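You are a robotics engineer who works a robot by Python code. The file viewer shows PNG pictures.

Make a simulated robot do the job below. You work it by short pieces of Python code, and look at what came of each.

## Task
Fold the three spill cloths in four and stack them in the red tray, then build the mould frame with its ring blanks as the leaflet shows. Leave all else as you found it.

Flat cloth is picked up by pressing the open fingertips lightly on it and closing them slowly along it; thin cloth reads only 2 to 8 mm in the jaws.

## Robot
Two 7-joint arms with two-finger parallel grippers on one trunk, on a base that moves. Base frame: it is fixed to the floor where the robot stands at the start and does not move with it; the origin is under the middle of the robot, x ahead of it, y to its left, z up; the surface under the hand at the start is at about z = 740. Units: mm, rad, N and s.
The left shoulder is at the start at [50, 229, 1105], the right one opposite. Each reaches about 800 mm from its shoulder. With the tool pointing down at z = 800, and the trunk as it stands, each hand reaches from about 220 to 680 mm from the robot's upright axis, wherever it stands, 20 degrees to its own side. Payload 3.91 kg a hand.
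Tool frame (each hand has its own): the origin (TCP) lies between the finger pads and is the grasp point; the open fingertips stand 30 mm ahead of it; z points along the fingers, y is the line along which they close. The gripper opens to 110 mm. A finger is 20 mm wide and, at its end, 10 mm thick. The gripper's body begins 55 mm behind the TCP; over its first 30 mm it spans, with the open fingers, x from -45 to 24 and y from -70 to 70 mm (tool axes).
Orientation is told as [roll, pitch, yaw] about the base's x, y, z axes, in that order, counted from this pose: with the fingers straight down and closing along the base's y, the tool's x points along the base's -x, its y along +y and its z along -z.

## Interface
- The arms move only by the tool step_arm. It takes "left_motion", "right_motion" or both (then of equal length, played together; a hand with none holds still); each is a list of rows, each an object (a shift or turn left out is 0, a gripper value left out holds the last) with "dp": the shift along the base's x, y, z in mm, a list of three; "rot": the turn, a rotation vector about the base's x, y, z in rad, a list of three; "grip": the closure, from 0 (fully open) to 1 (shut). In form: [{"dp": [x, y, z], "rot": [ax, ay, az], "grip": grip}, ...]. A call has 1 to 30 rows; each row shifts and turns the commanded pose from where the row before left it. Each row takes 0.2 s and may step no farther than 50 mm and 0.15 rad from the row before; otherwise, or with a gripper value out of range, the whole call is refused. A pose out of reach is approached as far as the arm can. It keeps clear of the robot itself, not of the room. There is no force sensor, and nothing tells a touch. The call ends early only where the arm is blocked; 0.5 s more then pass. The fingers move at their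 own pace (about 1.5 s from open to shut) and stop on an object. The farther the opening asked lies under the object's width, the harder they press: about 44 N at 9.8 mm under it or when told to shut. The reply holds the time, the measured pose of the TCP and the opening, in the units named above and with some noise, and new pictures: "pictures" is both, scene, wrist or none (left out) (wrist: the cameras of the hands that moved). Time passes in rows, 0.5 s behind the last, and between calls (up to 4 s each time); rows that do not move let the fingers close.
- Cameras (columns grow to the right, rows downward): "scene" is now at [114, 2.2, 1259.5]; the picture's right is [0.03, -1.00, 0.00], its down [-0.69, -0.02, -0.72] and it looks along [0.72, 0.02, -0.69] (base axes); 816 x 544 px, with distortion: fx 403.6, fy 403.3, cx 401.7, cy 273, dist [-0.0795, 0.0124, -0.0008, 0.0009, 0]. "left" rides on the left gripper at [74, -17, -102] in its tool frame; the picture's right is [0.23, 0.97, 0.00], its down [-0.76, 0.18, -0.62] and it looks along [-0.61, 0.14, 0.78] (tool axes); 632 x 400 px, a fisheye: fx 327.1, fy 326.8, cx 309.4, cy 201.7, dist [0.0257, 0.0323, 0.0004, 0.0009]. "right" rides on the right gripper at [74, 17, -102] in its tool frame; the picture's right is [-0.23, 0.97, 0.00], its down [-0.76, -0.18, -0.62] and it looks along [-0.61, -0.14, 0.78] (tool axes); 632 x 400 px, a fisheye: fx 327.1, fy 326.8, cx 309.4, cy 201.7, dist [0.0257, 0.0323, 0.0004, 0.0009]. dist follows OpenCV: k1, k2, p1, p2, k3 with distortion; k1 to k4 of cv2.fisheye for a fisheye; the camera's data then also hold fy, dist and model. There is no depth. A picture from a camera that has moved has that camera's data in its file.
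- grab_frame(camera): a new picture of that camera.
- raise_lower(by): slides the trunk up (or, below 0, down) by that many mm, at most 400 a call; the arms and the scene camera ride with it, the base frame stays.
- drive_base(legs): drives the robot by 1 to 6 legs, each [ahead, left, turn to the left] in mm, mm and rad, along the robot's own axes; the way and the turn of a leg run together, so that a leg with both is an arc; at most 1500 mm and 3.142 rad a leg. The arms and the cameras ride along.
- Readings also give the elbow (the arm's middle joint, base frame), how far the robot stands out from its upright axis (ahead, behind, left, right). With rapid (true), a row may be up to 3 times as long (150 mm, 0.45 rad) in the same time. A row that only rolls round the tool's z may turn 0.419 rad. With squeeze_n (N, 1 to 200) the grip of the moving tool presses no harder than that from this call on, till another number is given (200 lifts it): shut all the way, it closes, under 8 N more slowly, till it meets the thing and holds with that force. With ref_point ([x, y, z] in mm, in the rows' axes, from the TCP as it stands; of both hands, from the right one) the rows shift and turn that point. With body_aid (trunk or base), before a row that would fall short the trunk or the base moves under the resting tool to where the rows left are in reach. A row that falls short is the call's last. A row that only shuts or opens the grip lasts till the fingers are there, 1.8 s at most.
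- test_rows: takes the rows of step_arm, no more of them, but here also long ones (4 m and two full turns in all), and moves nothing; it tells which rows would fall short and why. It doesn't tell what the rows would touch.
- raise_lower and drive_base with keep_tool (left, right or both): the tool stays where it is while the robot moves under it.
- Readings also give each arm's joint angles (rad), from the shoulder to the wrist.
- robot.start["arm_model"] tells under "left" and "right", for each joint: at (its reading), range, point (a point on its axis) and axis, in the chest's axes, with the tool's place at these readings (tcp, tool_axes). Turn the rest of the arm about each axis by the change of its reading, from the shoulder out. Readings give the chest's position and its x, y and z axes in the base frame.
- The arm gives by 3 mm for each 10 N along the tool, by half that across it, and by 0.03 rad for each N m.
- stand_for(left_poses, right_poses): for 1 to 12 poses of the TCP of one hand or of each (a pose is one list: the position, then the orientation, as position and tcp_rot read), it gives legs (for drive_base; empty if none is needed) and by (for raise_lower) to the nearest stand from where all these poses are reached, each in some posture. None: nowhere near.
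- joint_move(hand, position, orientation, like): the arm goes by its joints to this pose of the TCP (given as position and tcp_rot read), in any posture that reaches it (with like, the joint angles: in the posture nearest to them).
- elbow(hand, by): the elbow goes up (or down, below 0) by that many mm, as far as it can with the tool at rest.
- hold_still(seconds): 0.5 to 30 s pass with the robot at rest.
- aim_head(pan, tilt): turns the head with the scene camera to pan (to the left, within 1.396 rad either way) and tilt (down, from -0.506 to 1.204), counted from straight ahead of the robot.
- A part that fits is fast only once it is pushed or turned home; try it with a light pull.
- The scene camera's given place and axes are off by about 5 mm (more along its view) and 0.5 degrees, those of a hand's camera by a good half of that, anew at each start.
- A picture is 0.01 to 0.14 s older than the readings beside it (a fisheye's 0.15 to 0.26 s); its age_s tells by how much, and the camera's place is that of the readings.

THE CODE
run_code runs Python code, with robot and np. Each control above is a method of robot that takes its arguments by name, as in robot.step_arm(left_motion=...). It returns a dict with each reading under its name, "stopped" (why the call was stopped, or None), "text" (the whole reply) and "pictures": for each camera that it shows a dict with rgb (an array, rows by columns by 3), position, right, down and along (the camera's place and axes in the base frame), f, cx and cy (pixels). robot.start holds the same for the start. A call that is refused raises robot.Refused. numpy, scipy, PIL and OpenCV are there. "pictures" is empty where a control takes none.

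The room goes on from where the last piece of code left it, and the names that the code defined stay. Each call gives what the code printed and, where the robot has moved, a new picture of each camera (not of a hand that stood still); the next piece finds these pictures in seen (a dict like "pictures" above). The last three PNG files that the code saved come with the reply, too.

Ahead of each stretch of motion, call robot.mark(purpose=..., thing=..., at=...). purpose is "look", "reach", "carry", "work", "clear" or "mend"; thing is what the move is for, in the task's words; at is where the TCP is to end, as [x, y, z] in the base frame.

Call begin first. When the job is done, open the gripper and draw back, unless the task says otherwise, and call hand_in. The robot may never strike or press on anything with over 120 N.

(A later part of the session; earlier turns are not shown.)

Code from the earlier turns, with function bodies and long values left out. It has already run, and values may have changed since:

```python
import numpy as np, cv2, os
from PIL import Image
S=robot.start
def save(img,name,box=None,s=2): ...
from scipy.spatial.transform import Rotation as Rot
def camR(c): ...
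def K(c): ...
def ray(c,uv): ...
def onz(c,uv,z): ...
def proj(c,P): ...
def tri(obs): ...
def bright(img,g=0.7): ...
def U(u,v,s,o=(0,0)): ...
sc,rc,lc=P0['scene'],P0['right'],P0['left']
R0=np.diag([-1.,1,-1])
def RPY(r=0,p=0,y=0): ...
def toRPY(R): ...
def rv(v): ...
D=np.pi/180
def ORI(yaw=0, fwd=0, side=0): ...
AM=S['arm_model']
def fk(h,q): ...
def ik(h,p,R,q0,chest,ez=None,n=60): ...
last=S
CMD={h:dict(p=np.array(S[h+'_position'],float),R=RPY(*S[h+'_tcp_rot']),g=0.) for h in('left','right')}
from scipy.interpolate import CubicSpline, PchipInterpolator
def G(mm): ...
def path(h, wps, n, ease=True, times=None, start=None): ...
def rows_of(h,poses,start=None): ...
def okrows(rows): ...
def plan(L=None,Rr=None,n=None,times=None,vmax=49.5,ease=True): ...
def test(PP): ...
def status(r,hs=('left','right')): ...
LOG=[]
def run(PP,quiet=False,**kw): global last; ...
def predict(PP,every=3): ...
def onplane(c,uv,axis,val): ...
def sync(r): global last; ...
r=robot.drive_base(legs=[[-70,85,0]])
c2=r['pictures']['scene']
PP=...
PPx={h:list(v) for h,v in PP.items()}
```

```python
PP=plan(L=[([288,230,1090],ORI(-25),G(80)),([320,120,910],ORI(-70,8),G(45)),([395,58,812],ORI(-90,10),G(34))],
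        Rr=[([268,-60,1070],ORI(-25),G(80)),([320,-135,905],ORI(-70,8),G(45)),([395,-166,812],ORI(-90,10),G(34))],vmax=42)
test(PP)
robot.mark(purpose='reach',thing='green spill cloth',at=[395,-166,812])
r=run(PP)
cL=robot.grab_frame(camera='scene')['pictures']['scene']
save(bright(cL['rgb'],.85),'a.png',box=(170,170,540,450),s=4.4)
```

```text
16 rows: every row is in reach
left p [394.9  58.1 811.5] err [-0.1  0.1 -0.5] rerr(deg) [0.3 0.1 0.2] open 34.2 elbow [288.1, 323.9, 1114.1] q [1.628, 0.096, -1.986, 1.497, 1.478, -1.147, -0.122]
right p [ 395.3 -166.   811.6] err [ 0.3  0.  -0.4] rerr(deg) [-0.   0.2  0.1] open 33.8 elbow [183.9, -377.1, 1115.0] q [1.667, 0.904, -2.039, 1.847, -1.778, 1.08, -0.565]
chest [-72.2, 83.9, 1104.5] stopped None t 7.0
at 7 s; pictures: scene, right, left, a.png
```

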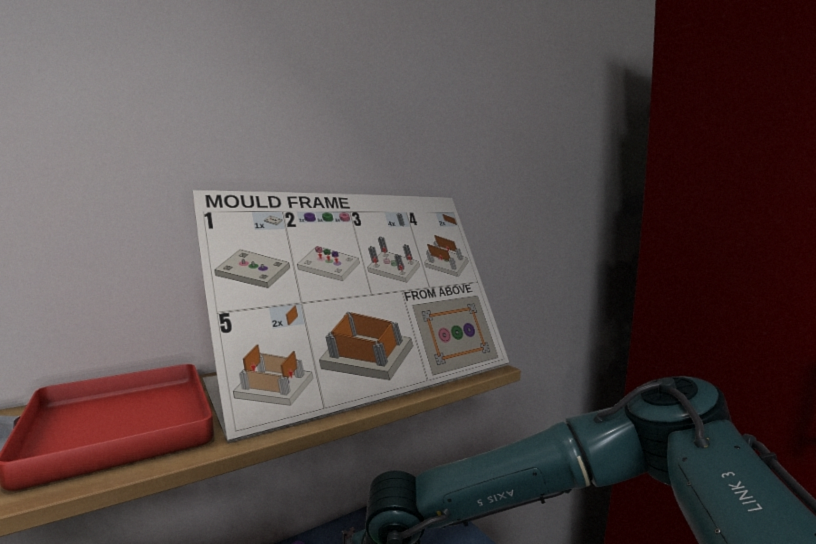

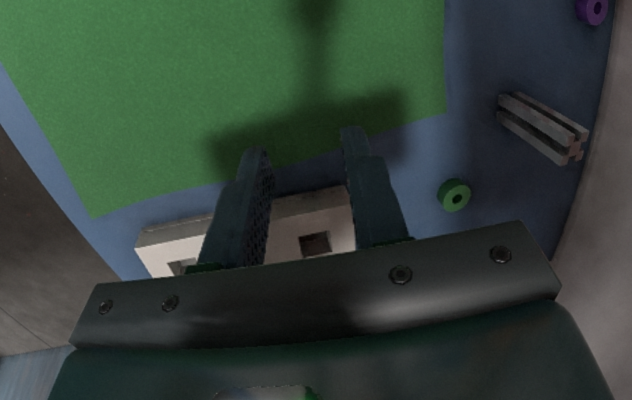

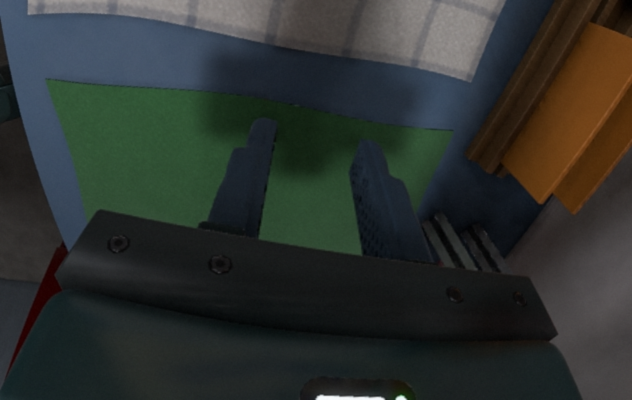

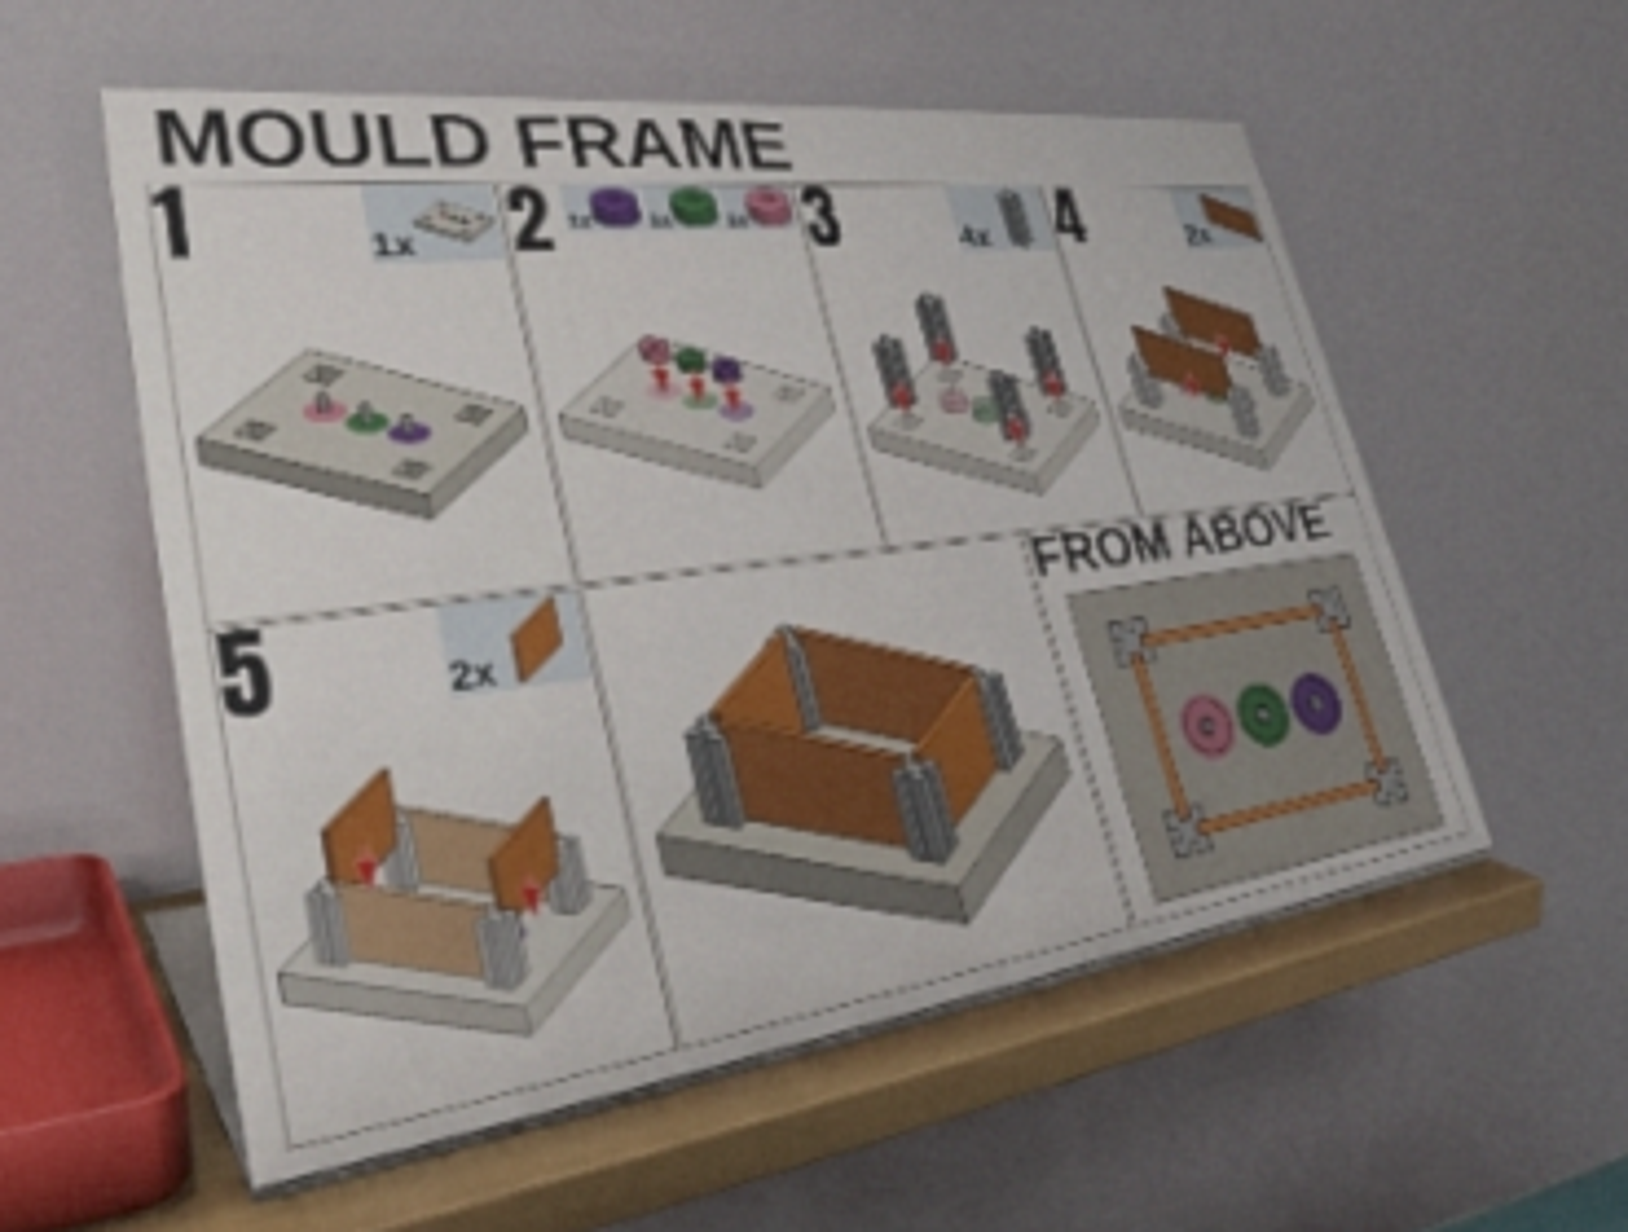

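```python
P2={k:seen[k] for k in seen}
robot.mark(purpose='look',thing='green spill cloth',at=[395,-166,812])
r=robot.aim_head(pan=0,tilt=0.70); c3=r['pictures']['scene']
save(bright(c3['rgb'],.75),'a.png',s=2)
save(bright(P2['right']['rgb']),'b.png',s=2.5)
save(bright(P2['left']['rgb']),'c.png',s=2.5)
```

```text
at 8 s; pictures: scene, a.png, b.png, c.png
```

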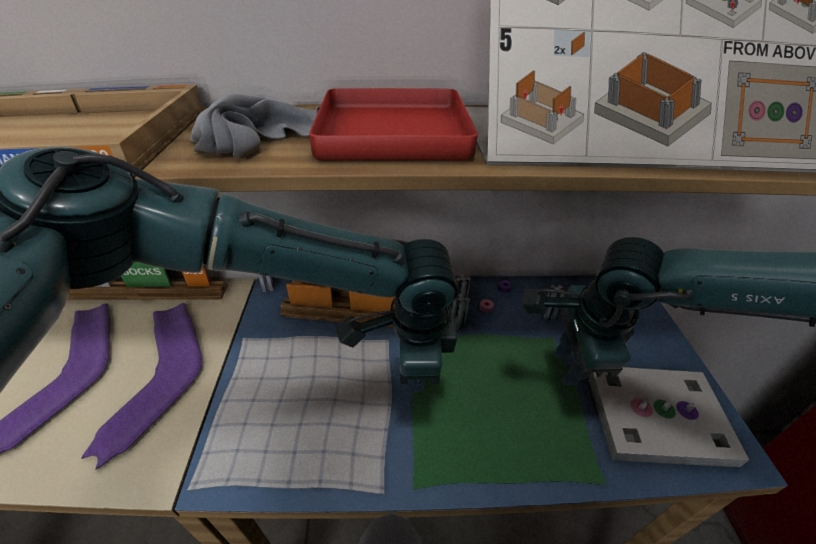

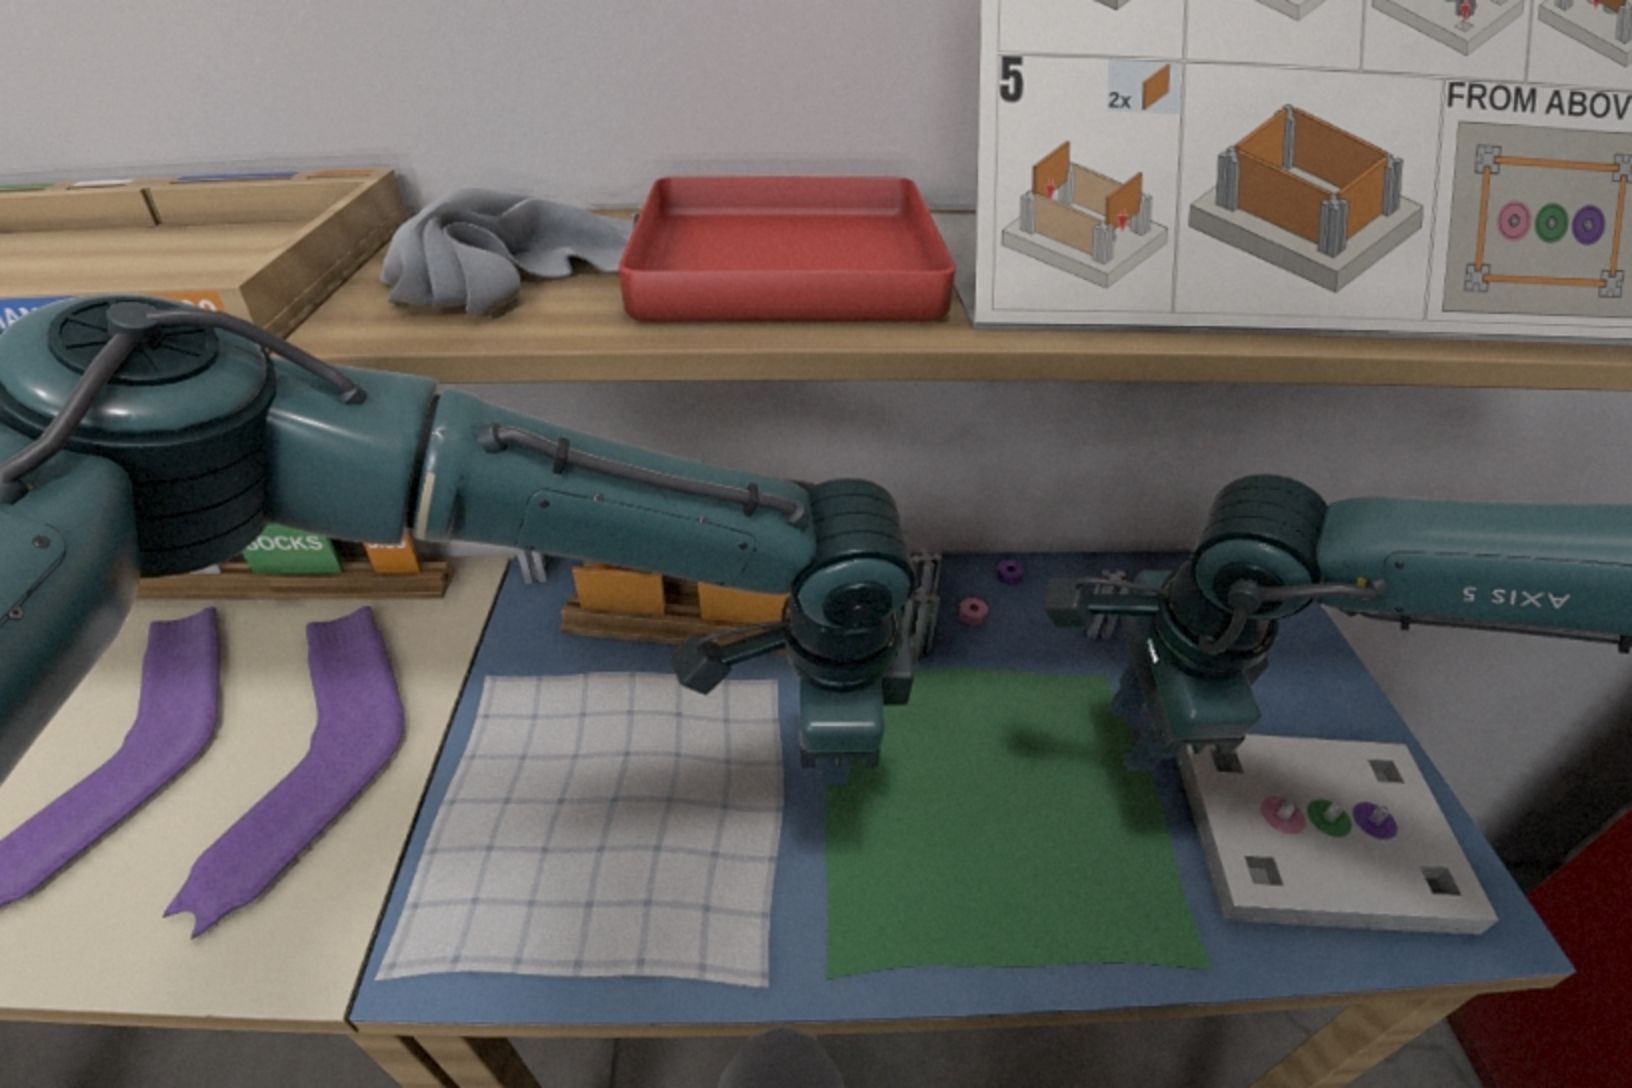

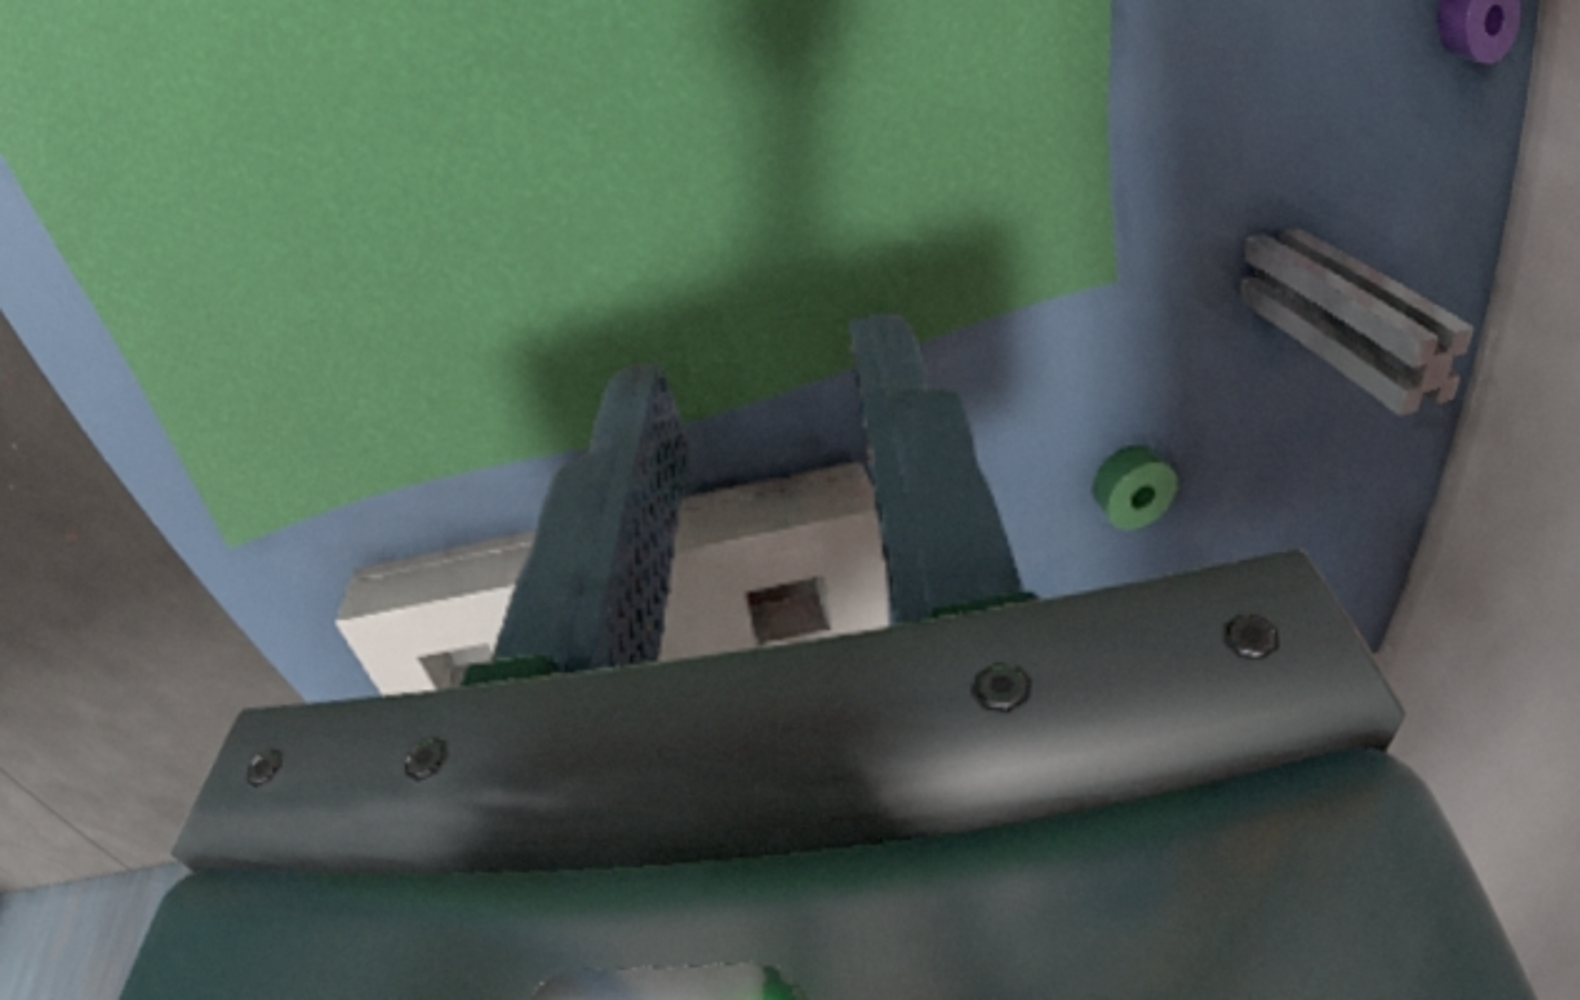

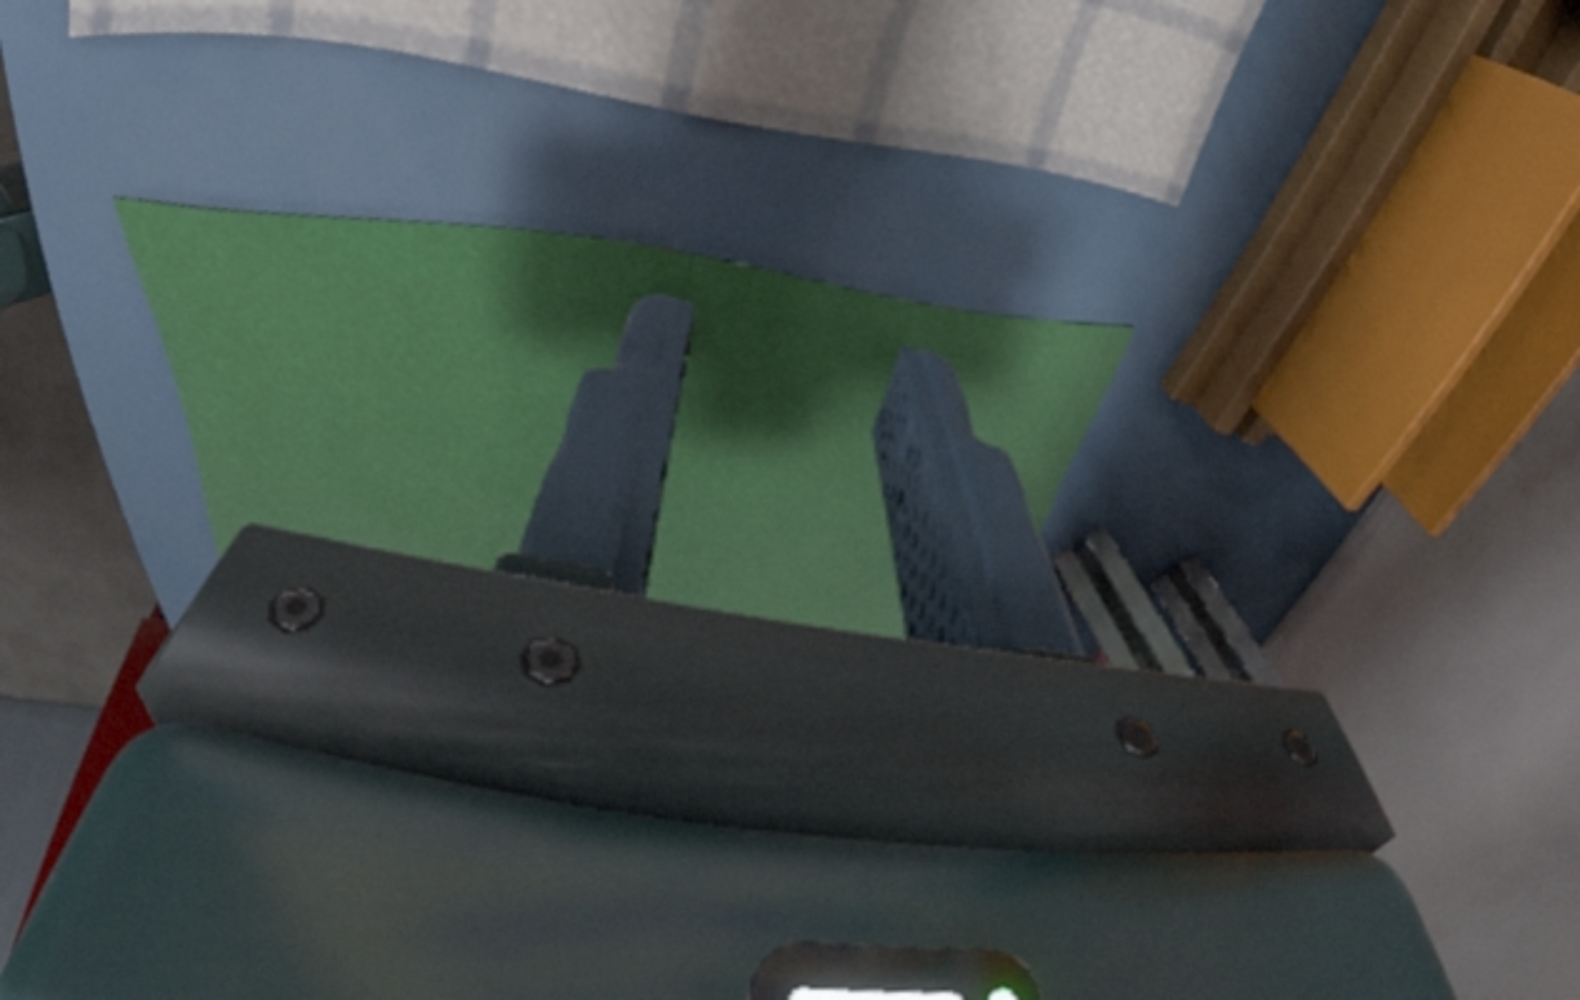

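```python
r2,l2=P2['right'],P2['left']
print('FR',onz(r2,U(1117,283,2.5),741),'NR',onz(r2,U(231,548,2.5),741))
print('FL',onz(l2,U(1134,325,2.5),741),'NL',onz(l2,U(116,197,2.5),741))
print('wFR',onz(l2,U(1178,206,2.5),741),'wNR',onz(l2,U(70,38,2.5),741))
print('scene NL',onz(c3,U(828,978,2),741),'NR',onz(c3,U(1210,968,2),741),'wNR',onz(c3,U(768,986,2),741),'wFR',onz(c3,U(778,680,2),741),'wFL',onz(c3,U(485,677,2),741),'wNL',onz(c3,U(376,978,2),741))
print(tri([(r2,U(1117,283,2.5)),(rc,U(692,301,2.5))]),tri([(l2,U(1134,325,2.5)),(lc,U(558,186,2.5))]),tri([(l2,U(1178,206,2.5)),(lc,U(608,187,2.5))]))
print(tri([(r2,U(1143,497,2.5)),(rc,U(607,334,2.5))]))
print(tri([(l2,U(116,197,2.5)),(c3,U(828,978,2))]),tri([(r2,U(231,548,2.5)),(c3,U(1210,968,2))]))
# fingertip check in the hand cameras
def tool(h,r=None):
    r=r or last; return np.array(r[h+'_position'],float),RPY(*r[h+'_tcp_rot'])
for h,c in(('left',l2),('right',r2)):
    p,R=tool(h)
    print(h,[ (proj(c,p+R@np.array([x,y,30.]))+.5)*2.5 for x,y in((10,17),(10,-17),(-10,17),(-10,-17))])
def clear_shelf(el,wr):
    # distance of the forearm axis from the shelf (box x>410, z 1066..1086)
    t=np.linspace(0,1,31)[:,None]; P=el*(1-t)+wr*t
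    dx=np.maximum(410-P[:,0],0); dz=np.maximum(np.maximum(1066-P[:,2],P[:,2]-1086),0)
    d=np.hypot(dx,dz); rad=np.interp(t[:,0],[0,.15,.5,.9,1],[62,48,40,38,42])
    return (d-rad).min()
def predict(PP,every=3):
    ch=np.array(last['chest position'],float)
    for h,v in PP.items():
        q=np.array(last[h+'_joint angles']); m=1e9
        for i,(p,R,g) in enumerate(v):
            q,e,pts=ik(h,p,R,q,ch); c=clear_shelf(pts[3],pts[5]); m=min(m,c)
            if i%every==every-1 or i==len(v)-1: print(h,i,p,'e%.0f'%e,'elb',pts[3],'wr',pts[5],'shelf %.0f'%c,np.round(q,2).tolist())
        print(h,'min shelf room %.0f'%m)
PP=plan(L=[([460,53,790],ORI(-90,3)),([476,52,778],ORI(-90))],Rr=[([460,-168,790],ORI(-90,3)),([478,-168,778],ORI(-90))],vmax=25)
test(PP);predict(PP,1)
```

```text
FR [ 494.8 -188.6  741. ] NR [ 245.5 -187.9  741. ]
FL [506.   67.1 741. ] NL [256.   67.6 741. ]
wFR [502.5 101.9 741. ] wNR [249.4 101.9 741. ]
scene NL [247.7  68.7 741. ] NR [ 248.6 -175.   741. ] wNR [242.7 106.1 741. ] wFR [491.9 105.3 741. ] wFL [493.5 356.5 741. ] wNL [241.8 355.2 741. ]
(array([ 496.7, -190.4,  737.7]), [0.0, 0.0]) (array([494.2,  68.6, 753.5]), [3.4, 3.4]) (array([484.4, 104.8, 762.3]), [0.8, 0.8])
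(array([ 503.1, -259.8,  746. ]), [0.7, 0.7])
(array([251.2,  66.8, 733.8]), [1.9, 1.9]) (array([ 249. , -180.5,  742.8]), [5.7, 5.7])
left [array([881.8, 353.3]), array([698.1, 314.8]), array([851.6, 441.3]), array([679.6, 408. ])]
right [array([854.6, 307.5]), array([670.4, 346.7]), array([873.3, 401.3]), array([700.7, 435.3])]
5 rows: every row is in reach
left 0 [404.8  57.2 810.6] e0 elb [ 288.3  322.3 1111. ] wr [374.1  57.3 998.1] shelf 31 [1.62, 0.09, -1.98, 1.45, 1.5, -1.14, -0.17]
left 1 [427.5  55.3 804.5] e0 elb [ 288.4  311.8 1099.7] wr [403.7  55.4 993. ] shelf 19 [1.58, 0.06, -1.96, 1.3, 1.56, -1.16, -0.3]
left 2 [449.1  53.7 795.4] e0 elb [ 287.4  296.4 1085. ] wr [434.1  53.9 984.8] shelf 14 [1.53, 0.01, -1.94, 1.12, 1.62, -1.19, -0.45]
left 3 [468.6  52.4 784.2] e0 elb [ 283.9  274.6 1067.8] wr [463.7  52.6 974.2] shelf 17 [1.47, -0.06, -1.92, 0.9, 1.69, -1.23, -0.6]
left 4 [476.  52. 778.] e0 elb [ 280.9  261.9 1059. ] wr [476.   52.1 968. ] shelf 21 [1.44, -0.1, -1.91, 0.79, 1.71, -1.25, -0.68]
left min shelf room 14
right 0 [ 404.8 -166.5  810.3] e0 elb [ 189.1 -372.7 1114.4] wr [ 374.4 -166.4  997.9] shelf 35 [1.66, 0.88, -2.03, 1.8, -1.75, 1.08, -0.6]
right 1 [ 427.7 -167.4  803.8] e0 elb [ 204.  -358.  1110.3] wr [ 404.5 -167.4  992.4] shelf 28 [1.63, 0.81, -2.02, 1.66, -1.66, 1.09, -0.69]
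right 2 [ 449.8 -167.9  794.8] e0 elb [ 219.5 -340.3 1103. ] wr [ 435.4 -167.9  984.3] shelf 21 [1.6, 0.74, -2.0, 1.5, -1.58, 1.11, -0.8]
right 3 [ 470.2 -168.   783.8] e0 elb [ 234.6 -319.6 1092.5] wr [ 465.6 -168.   973.8] shelf 17 [1.55, 0.66, -1.98, 1.33, -1.49, 1.14, -0.91]
right 4 [ 478. -168.  778.] e0 elb [ 240.7 -309.6 1086.6] wr [ 478.1 -168.   968. ] shelf 18 [1.53, 0.62, -1.98, 1.24, -1.46, 1.16, -0.96]
right min shelf room 17
at 8 s; pictures: scene
```

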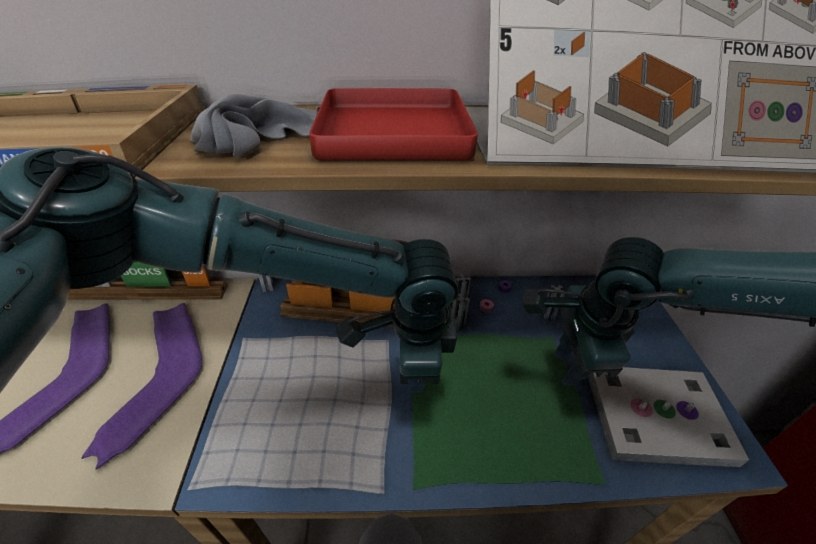

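```python
PP=plan(L=[([440,55,788],ORI(-90,6)),([482,54,778],ORI(-90))],Rr=[([435,-173,788],ORI(-90,6)),([472,-175,778],ORI(-90))],vmax=26)
test(PP);predict(PP,10)
robot.mark(purpose='reach',thing='green spill cloth',at=[472,-175,770])
r=run(PP)
```

```text
5 rows: every row is in reach
left 4 [482.  54. 778.] e0 elb [ 279.9  258.  1057.1] wr [482.   54.1 968. ] shelf 21 [1.44, -0.12, -1.9, 0.74, 1.71, -1.26, -0.71]
left min shelf room 20
right 4 [ 472. -175.  778.] e0 elb [ 236.  -317.2 1088.3] wr [ 472.1 -175.   968. ] shelf 20 [1.54, 0.65, -1.98, 1.28, -1.47, 1.15, -0.96]
right min shelf room 20
left p [481.2  53.6 777.7] err [-0.8 -0.4 -0.3] rerr(deg) [ 0.   0.2 -0.3] open 34.2 elbow [279.1, 257.9, 1056.3] q [1.431, -0.117, -1.892, 0.738, 1.707, -1.265, -0.719]
right p [ 471.1 -175.1  777.5] err [-0.9 -0.1 -0.5] rerr(deg) [0.2 0.  0. ] open 33.8 elbow [235.0, -318.0, 1086.0] q [1.527, 0.651, -1.965, 1.279, -1.477, 1.157, -0.958]
chest [-72.3, 83.9, 1104.6] stopped None t 9.8
at 10 s; pictures: scene, right, left
```

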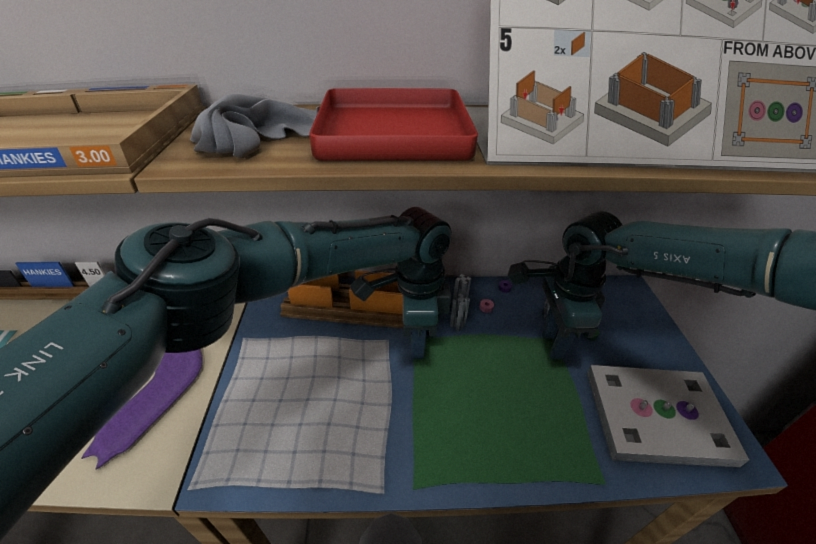

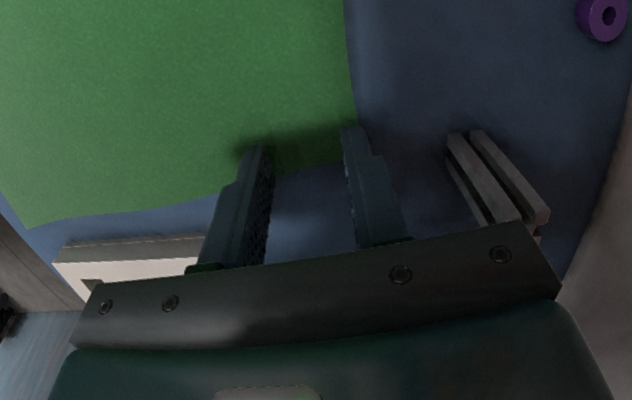

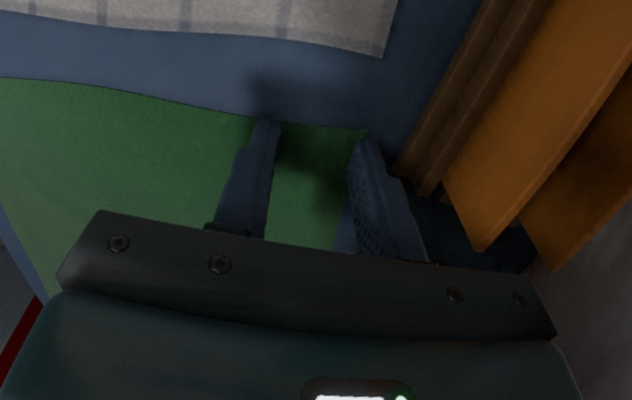

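```python
P3=dict(seen); r3,l3=P3['right'],P3['left']
save(bright(r3['rgb'],.55),'a.png',box=(200,60,460,240),s=5)
save(bright(l3['rgb'],.55),'b.png',box=(200,20,460,200),s=5)
```

```text
at 10 s; pictures: a.png, b.png
```

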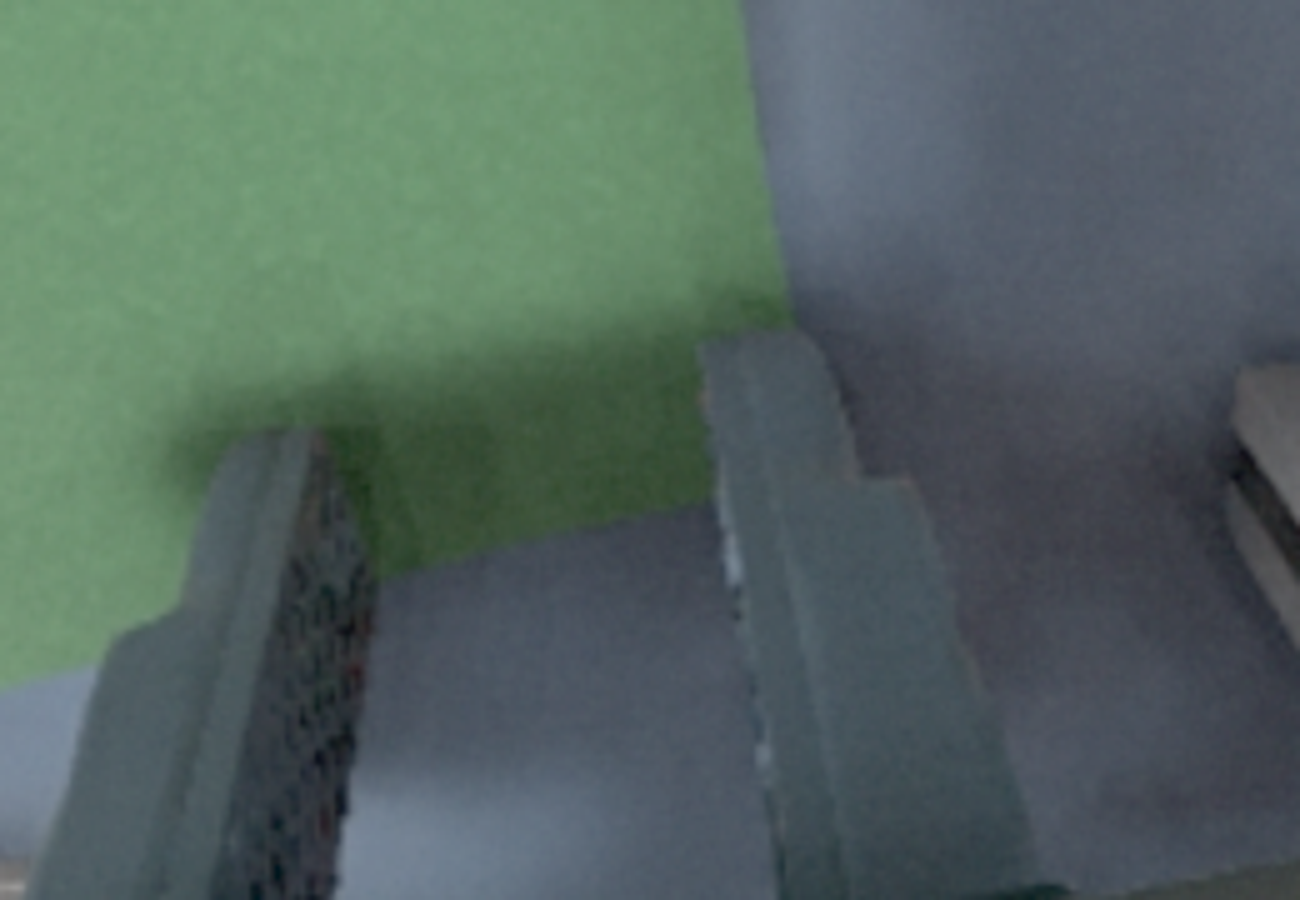

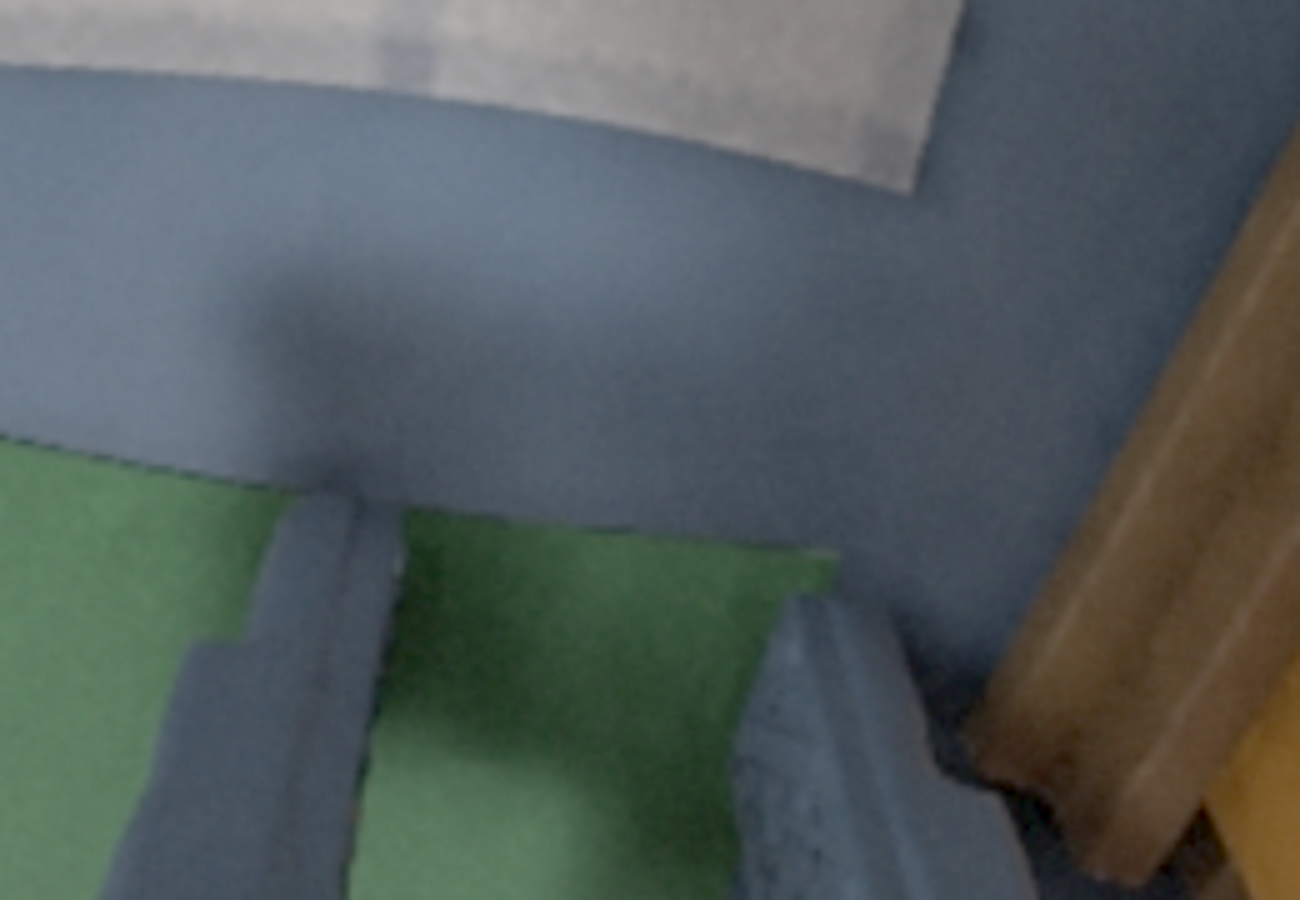

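```python
print(tri([(l2,U(1178,206,2.5)),(l3,U(912,194,5,(200,20)))]),tri([(l2,U(1134,325,2.5)),(l3,U(838,552,5,(200,20)))]))
print(tri([(r2,U(1495,20,2.5)),(r3,(609,16))]), tri([(r2,U(231,548,2.5)),(r3,(27,229))]))
for z in(741,745):
    print(z,'L corner',onz(l3,U(838,552,5,(200,20)),z),'R edge',onz(r3,U(790,290,5,(200,60)),z),onz(r3,U(700,505,5,(200,60)),z))
# fingertips seen at tool z=30
def tipxy(h,c,uv,r=None):
    p,R=tool(h,r); d=R.T@ray(c,uv)[0]; o=R.T@(c['position']-p); return o+d*(30-o[2])/d[2]
print(tipxy('left',l3,U(404,508,5,(200,20))),tipxy('left',l3,U(792,596,5,(200,20))))
print(tipxy('right',r3,U(700,344,5,(200,60))),tipxy('right',r3,U(322,428,5,(200,60))))
```

```text
(array([500.4, 102.6, 743.5]), [0.3, 0.3]) (array([505. ,  67.8, 742. ]), [0.3, 0.3])
(array([ 623.8, -129.7,  747.6]), [0.0, 0.0]) (array([ 243.4, -189.1,  738.4]), [0.1, 0.1])
741 L corner [505.2  67.8 741. ] R edge [ 496.  -166.9  741. ] [ 483.7 -188.1  741. ]
745 L corner [504.   69.5 745. ] R edge [ 495.8 -165.1  745. ] [ 483.8 -185.6  745. ]
[ 12.3 -16.6  30. ] [11.8 19.4 30. ]
[ 7.5 15.8 30. ] [  7.  -19.6  30. ]
at 10 s; pictures: none, as the robot has not moved
```

```python
def go(L=None,Rr=None,**kw):
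    rk={k:kw.pop(k) for k in('quiet','pictures','squeeze_n') if k in kw}
    return run(plan(L,Rr,**kw),**rk)
r=go(L=[([480,52.5,771],)],Rr=[([473,-175,770],)],n=2)
r=go(L=[([480,52.5,768.5],)],Rr=[([473,-175,767],)],n=1)
```

```text
left p [480.   52.8 772.6] err [0.  0.3 1.6] rerr(deg) [-0.  -0.1 -0.3] open 34.2 elbow [279.1, 257.1, 1053.0] q [1.421, -0.12, -1.895, 0.738, 1.696, -1.255, -0.712]
right p [ 472.1 -175.   770.3] err [-0.9  0.   0.3] rerr(deg) [ 0.1 -0.1 -0. ] open 33.8 elbow [236.0, -316.0, 1082.0] q [1.513, 0.644, -1.965, 1.264, -1.48, 1.145, -0.962]
chest [-72.4, 84.0, 1104.7] stopped None t 10.4
left p [480.1  52.8 772.4] err [0.1 0.3 3.9] rerr(deg) [-0.  -0.1 -0.2] open 34.2 elbow [278.0, 255.9, 1052.0] q [1.417, -0.124, -1.894, 0.728, 1.696, -1.255, -0.717]
right p [ 472.  -175.   769.9] err [-1.   0.   2.9] rerr(deg) [ 0.1 -0.2 -0. ] open 34.0 elbow [236.0, -316.0, 1080.9] q [1.51, 0.642, -1.965, 1.258, -1.482, 1.143, -0.963]
chest [-73.4, 84.2, 1104.7] stopped None t 11.0
at 11 s; pictures: scene, right, left
```

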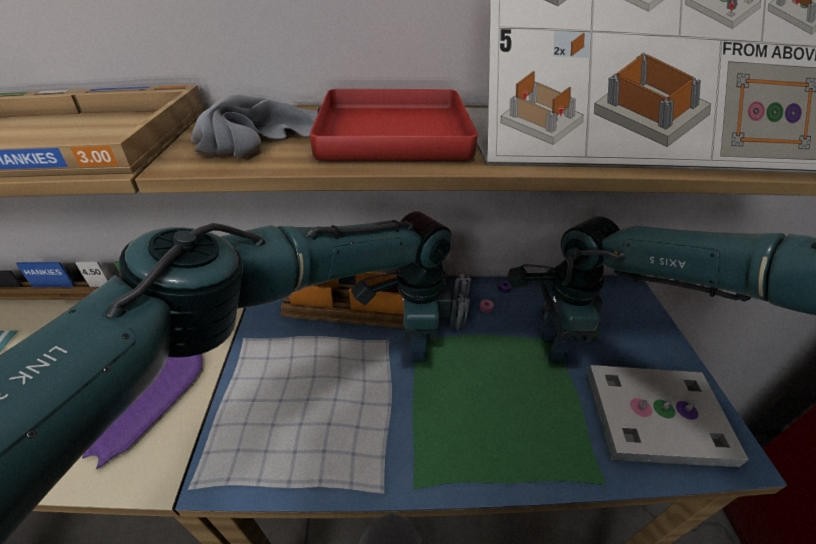

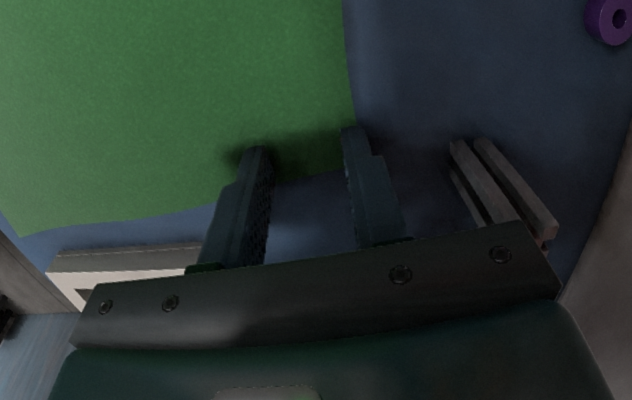

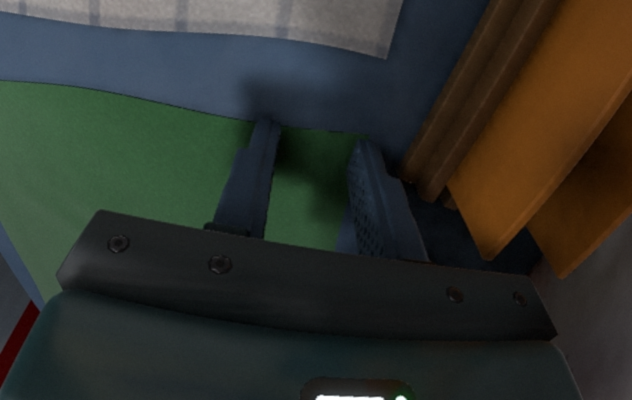

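```python
def pinch(zs,n=8,hold=2,**kw):
    PP={}
    for h,z in zs.items():
        c=CMD[h]; p=c['p'].copy(); p[2]=z
        PP[h]=[(p,c['R'],c['g']+(1-c['g'])*min(1,(i+1)/n)) for i in range(n+hold)]
    return run(PP,**kw)
robot.mark(purpose='work',thing='green spill cloth',at=[473,-175,770])
r=pinch({'left':770.5,'right':768})
```

```text
left p [479.9  52.4 772.4] err [-0.1 -0.1  1.9] rerr(deg) [-0.1  0.1 -0.1] open 2.2 elbow [278.0, 255.9, 1052.0] q [1.417, -0.122, -1.887, 0.731, 1.695, -1.258, -0.716]
right p [ 473.  -174.9  769.8] err [0.  0.1 1.8] rerr(deg) [ 0.1 -0.  -0. ] open 2.2 elbow [237.2, -315.0, 1081.0] q [1.51, 0.639, -1.962, 1.253, -1.478, 1.148, -0.967]
chest [-72.9, 84.1, 1104.5] stopped None t 19.2
at 19 s; pictures: scene, right, left
```

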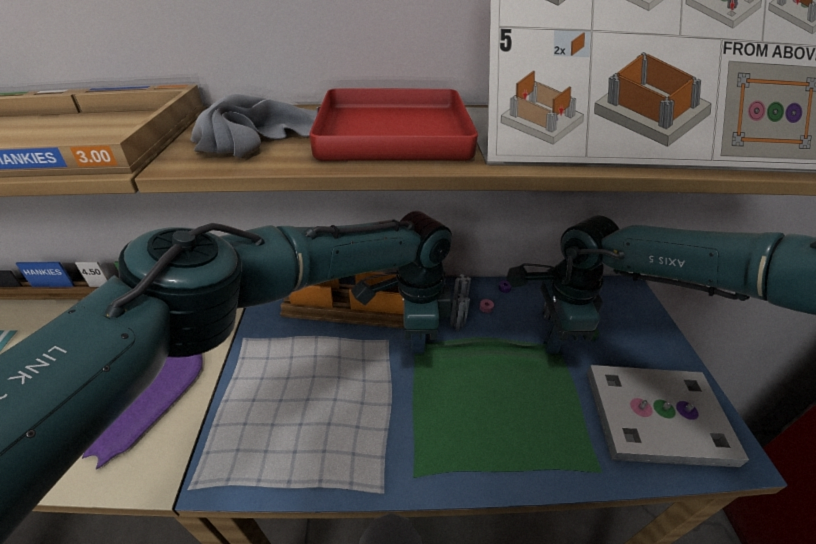

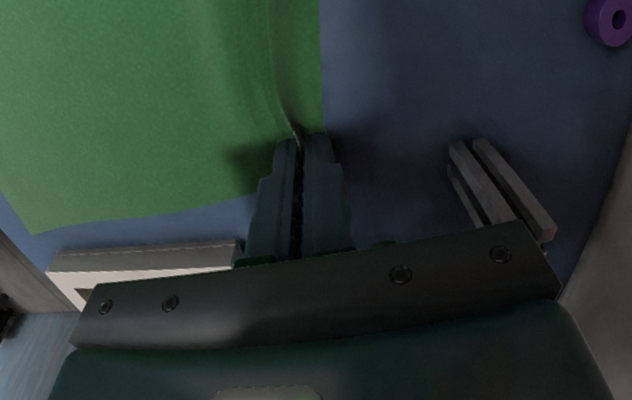

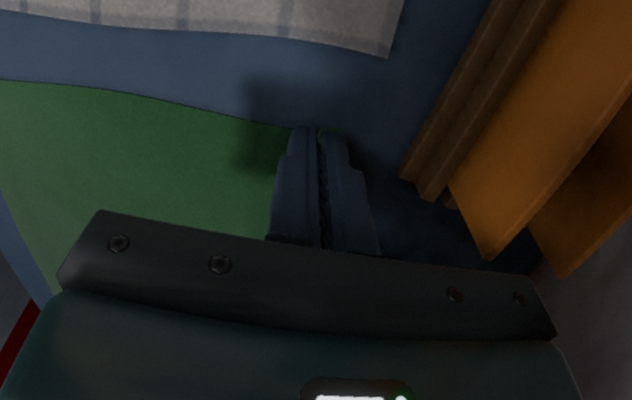

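```python
P4=dict(seen)
def topview(c,z,xr,yr,s=3,g=.7,grid=50):
    xs=np.arange(xr[1],xr[0],-1/s); ys=np.arange(yr[1],yr[0],-1/s)
    X,Y=np.meshgrid(xs,ys,indexing='ij'); uv=proj(c,np.c_[X.ravel(),Y.ravel(),np.full(X.size,z)]).reshape(X.shape+(2,)).astype(np.float32)
    im=cv2.remap(bright(c['rgb'],g),uv[...,0],uv[...,1],cv2.INTER_CUBIC)
    if grid:
        ov=im.copy()
        for x in range(int(np.ceil(xr[0]/grid))*grid,int(xr[1]),grid):
            v=int(round((xr[1]-x)*s)); cv2.line(ov,(0,v),(im.shape[1],v),(255,255,0),1); cv2.putText(im,str(x),(2,v-3),0,.5,(255,255,0),1); cv2.putText(ov,str(x),(2,v-3),0,.5,(255,255,0),1)
        for y in range(int(np.ceil(yr[0]/grid))*grid,int(yr[1]),grid):
            u=int(round((yr[1]-y)*s)); cv2.line(ov,(u,0),(u,im.shape[0]),(255,255,0),1); cv2.putText(im,str(y),(u+2,14),0,.5,(255,255,0),1); cv2.putText(ov,str(y),(u+2,14),0,.5,(255,255,0),1)
        im=cv2.addWeighted(im,.65,ov,.35,0)
    return im
Image.fromarray(topview(P4['scene'],741,(210,540),(-240,120))).save('a.png')
print(onz(P4['right'],(31,234),739),onz(r3,(27,229),739))
def TIP(t,R,d=30): return np.array(t,float)-R[:,2]*d
def foldpath(h,x0,xe,y0,ye,zt,yaw=-90,H=66,lean=24):
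    w=[]
    for f,hz,ln in((.10,.42,.2),(.28,.85,.5),(.5,1,.75),(.72,.85,.9),(.9,.48,1),(1,.14,1)):
        R=ORI(yaw,lean*ln); w.append((TIP([x0+(xe-x0)*f,y0+(ye-y0)*f,zt+H*hz],R),R))
    return w
for lean in(20,30):
    PP=plan(L=foldpath('left',480,312,52.5,53,742.5,lean=lean),Rr=foldpath('right',473,302,-175,-175,740,lean=lean),n=14)
    test(PP);predict(PP,14)
```

```text
[ 258.8 -188.6  739. ] [ 244.5 -188.6  739. ]
14 rows: every row is in reach
left 13 [301.7  53.  779.9] e0 elb [ 287.6  305.7 1113.3] wr [236.8  53.1 958.5] shelf 63 [1.63, 0.03, -2.11, 1.87, 1.1, -1.16, 0.44]
left min shelf room 4
right 13 [ 291.7 -175.   777.4] e0 elb [ 119.6 -420.7 1092.2] wr [ 226.8 -175.   956. ] shelf 172 [1.56, 1.15, -2.17, 2.28, -2.38, 1.04, -0.16]
right min shelf room 15
14 rows: every row is in reach
left 13 [297.   53.  777.7] e0 elb [ 286.5  286.2 1112.2] wr [202.   53.  942.3] shelf 64 [1.63, -0.03, -2.18, 1.93, 0.9, -1.26, 0.65]
left min shelf room 9
right 13 [ 287.  -175.   775.2] e0 elb [ 106.5 -426.4 1080.9] wr [ 192.  -174.9  939.8] shelf 210 [1.48, 1.19, -2.19, 2.35, -2.72, 1.05, 0.02]
right min shelf room 21
at 19 s; pictures: scene, a.png
```

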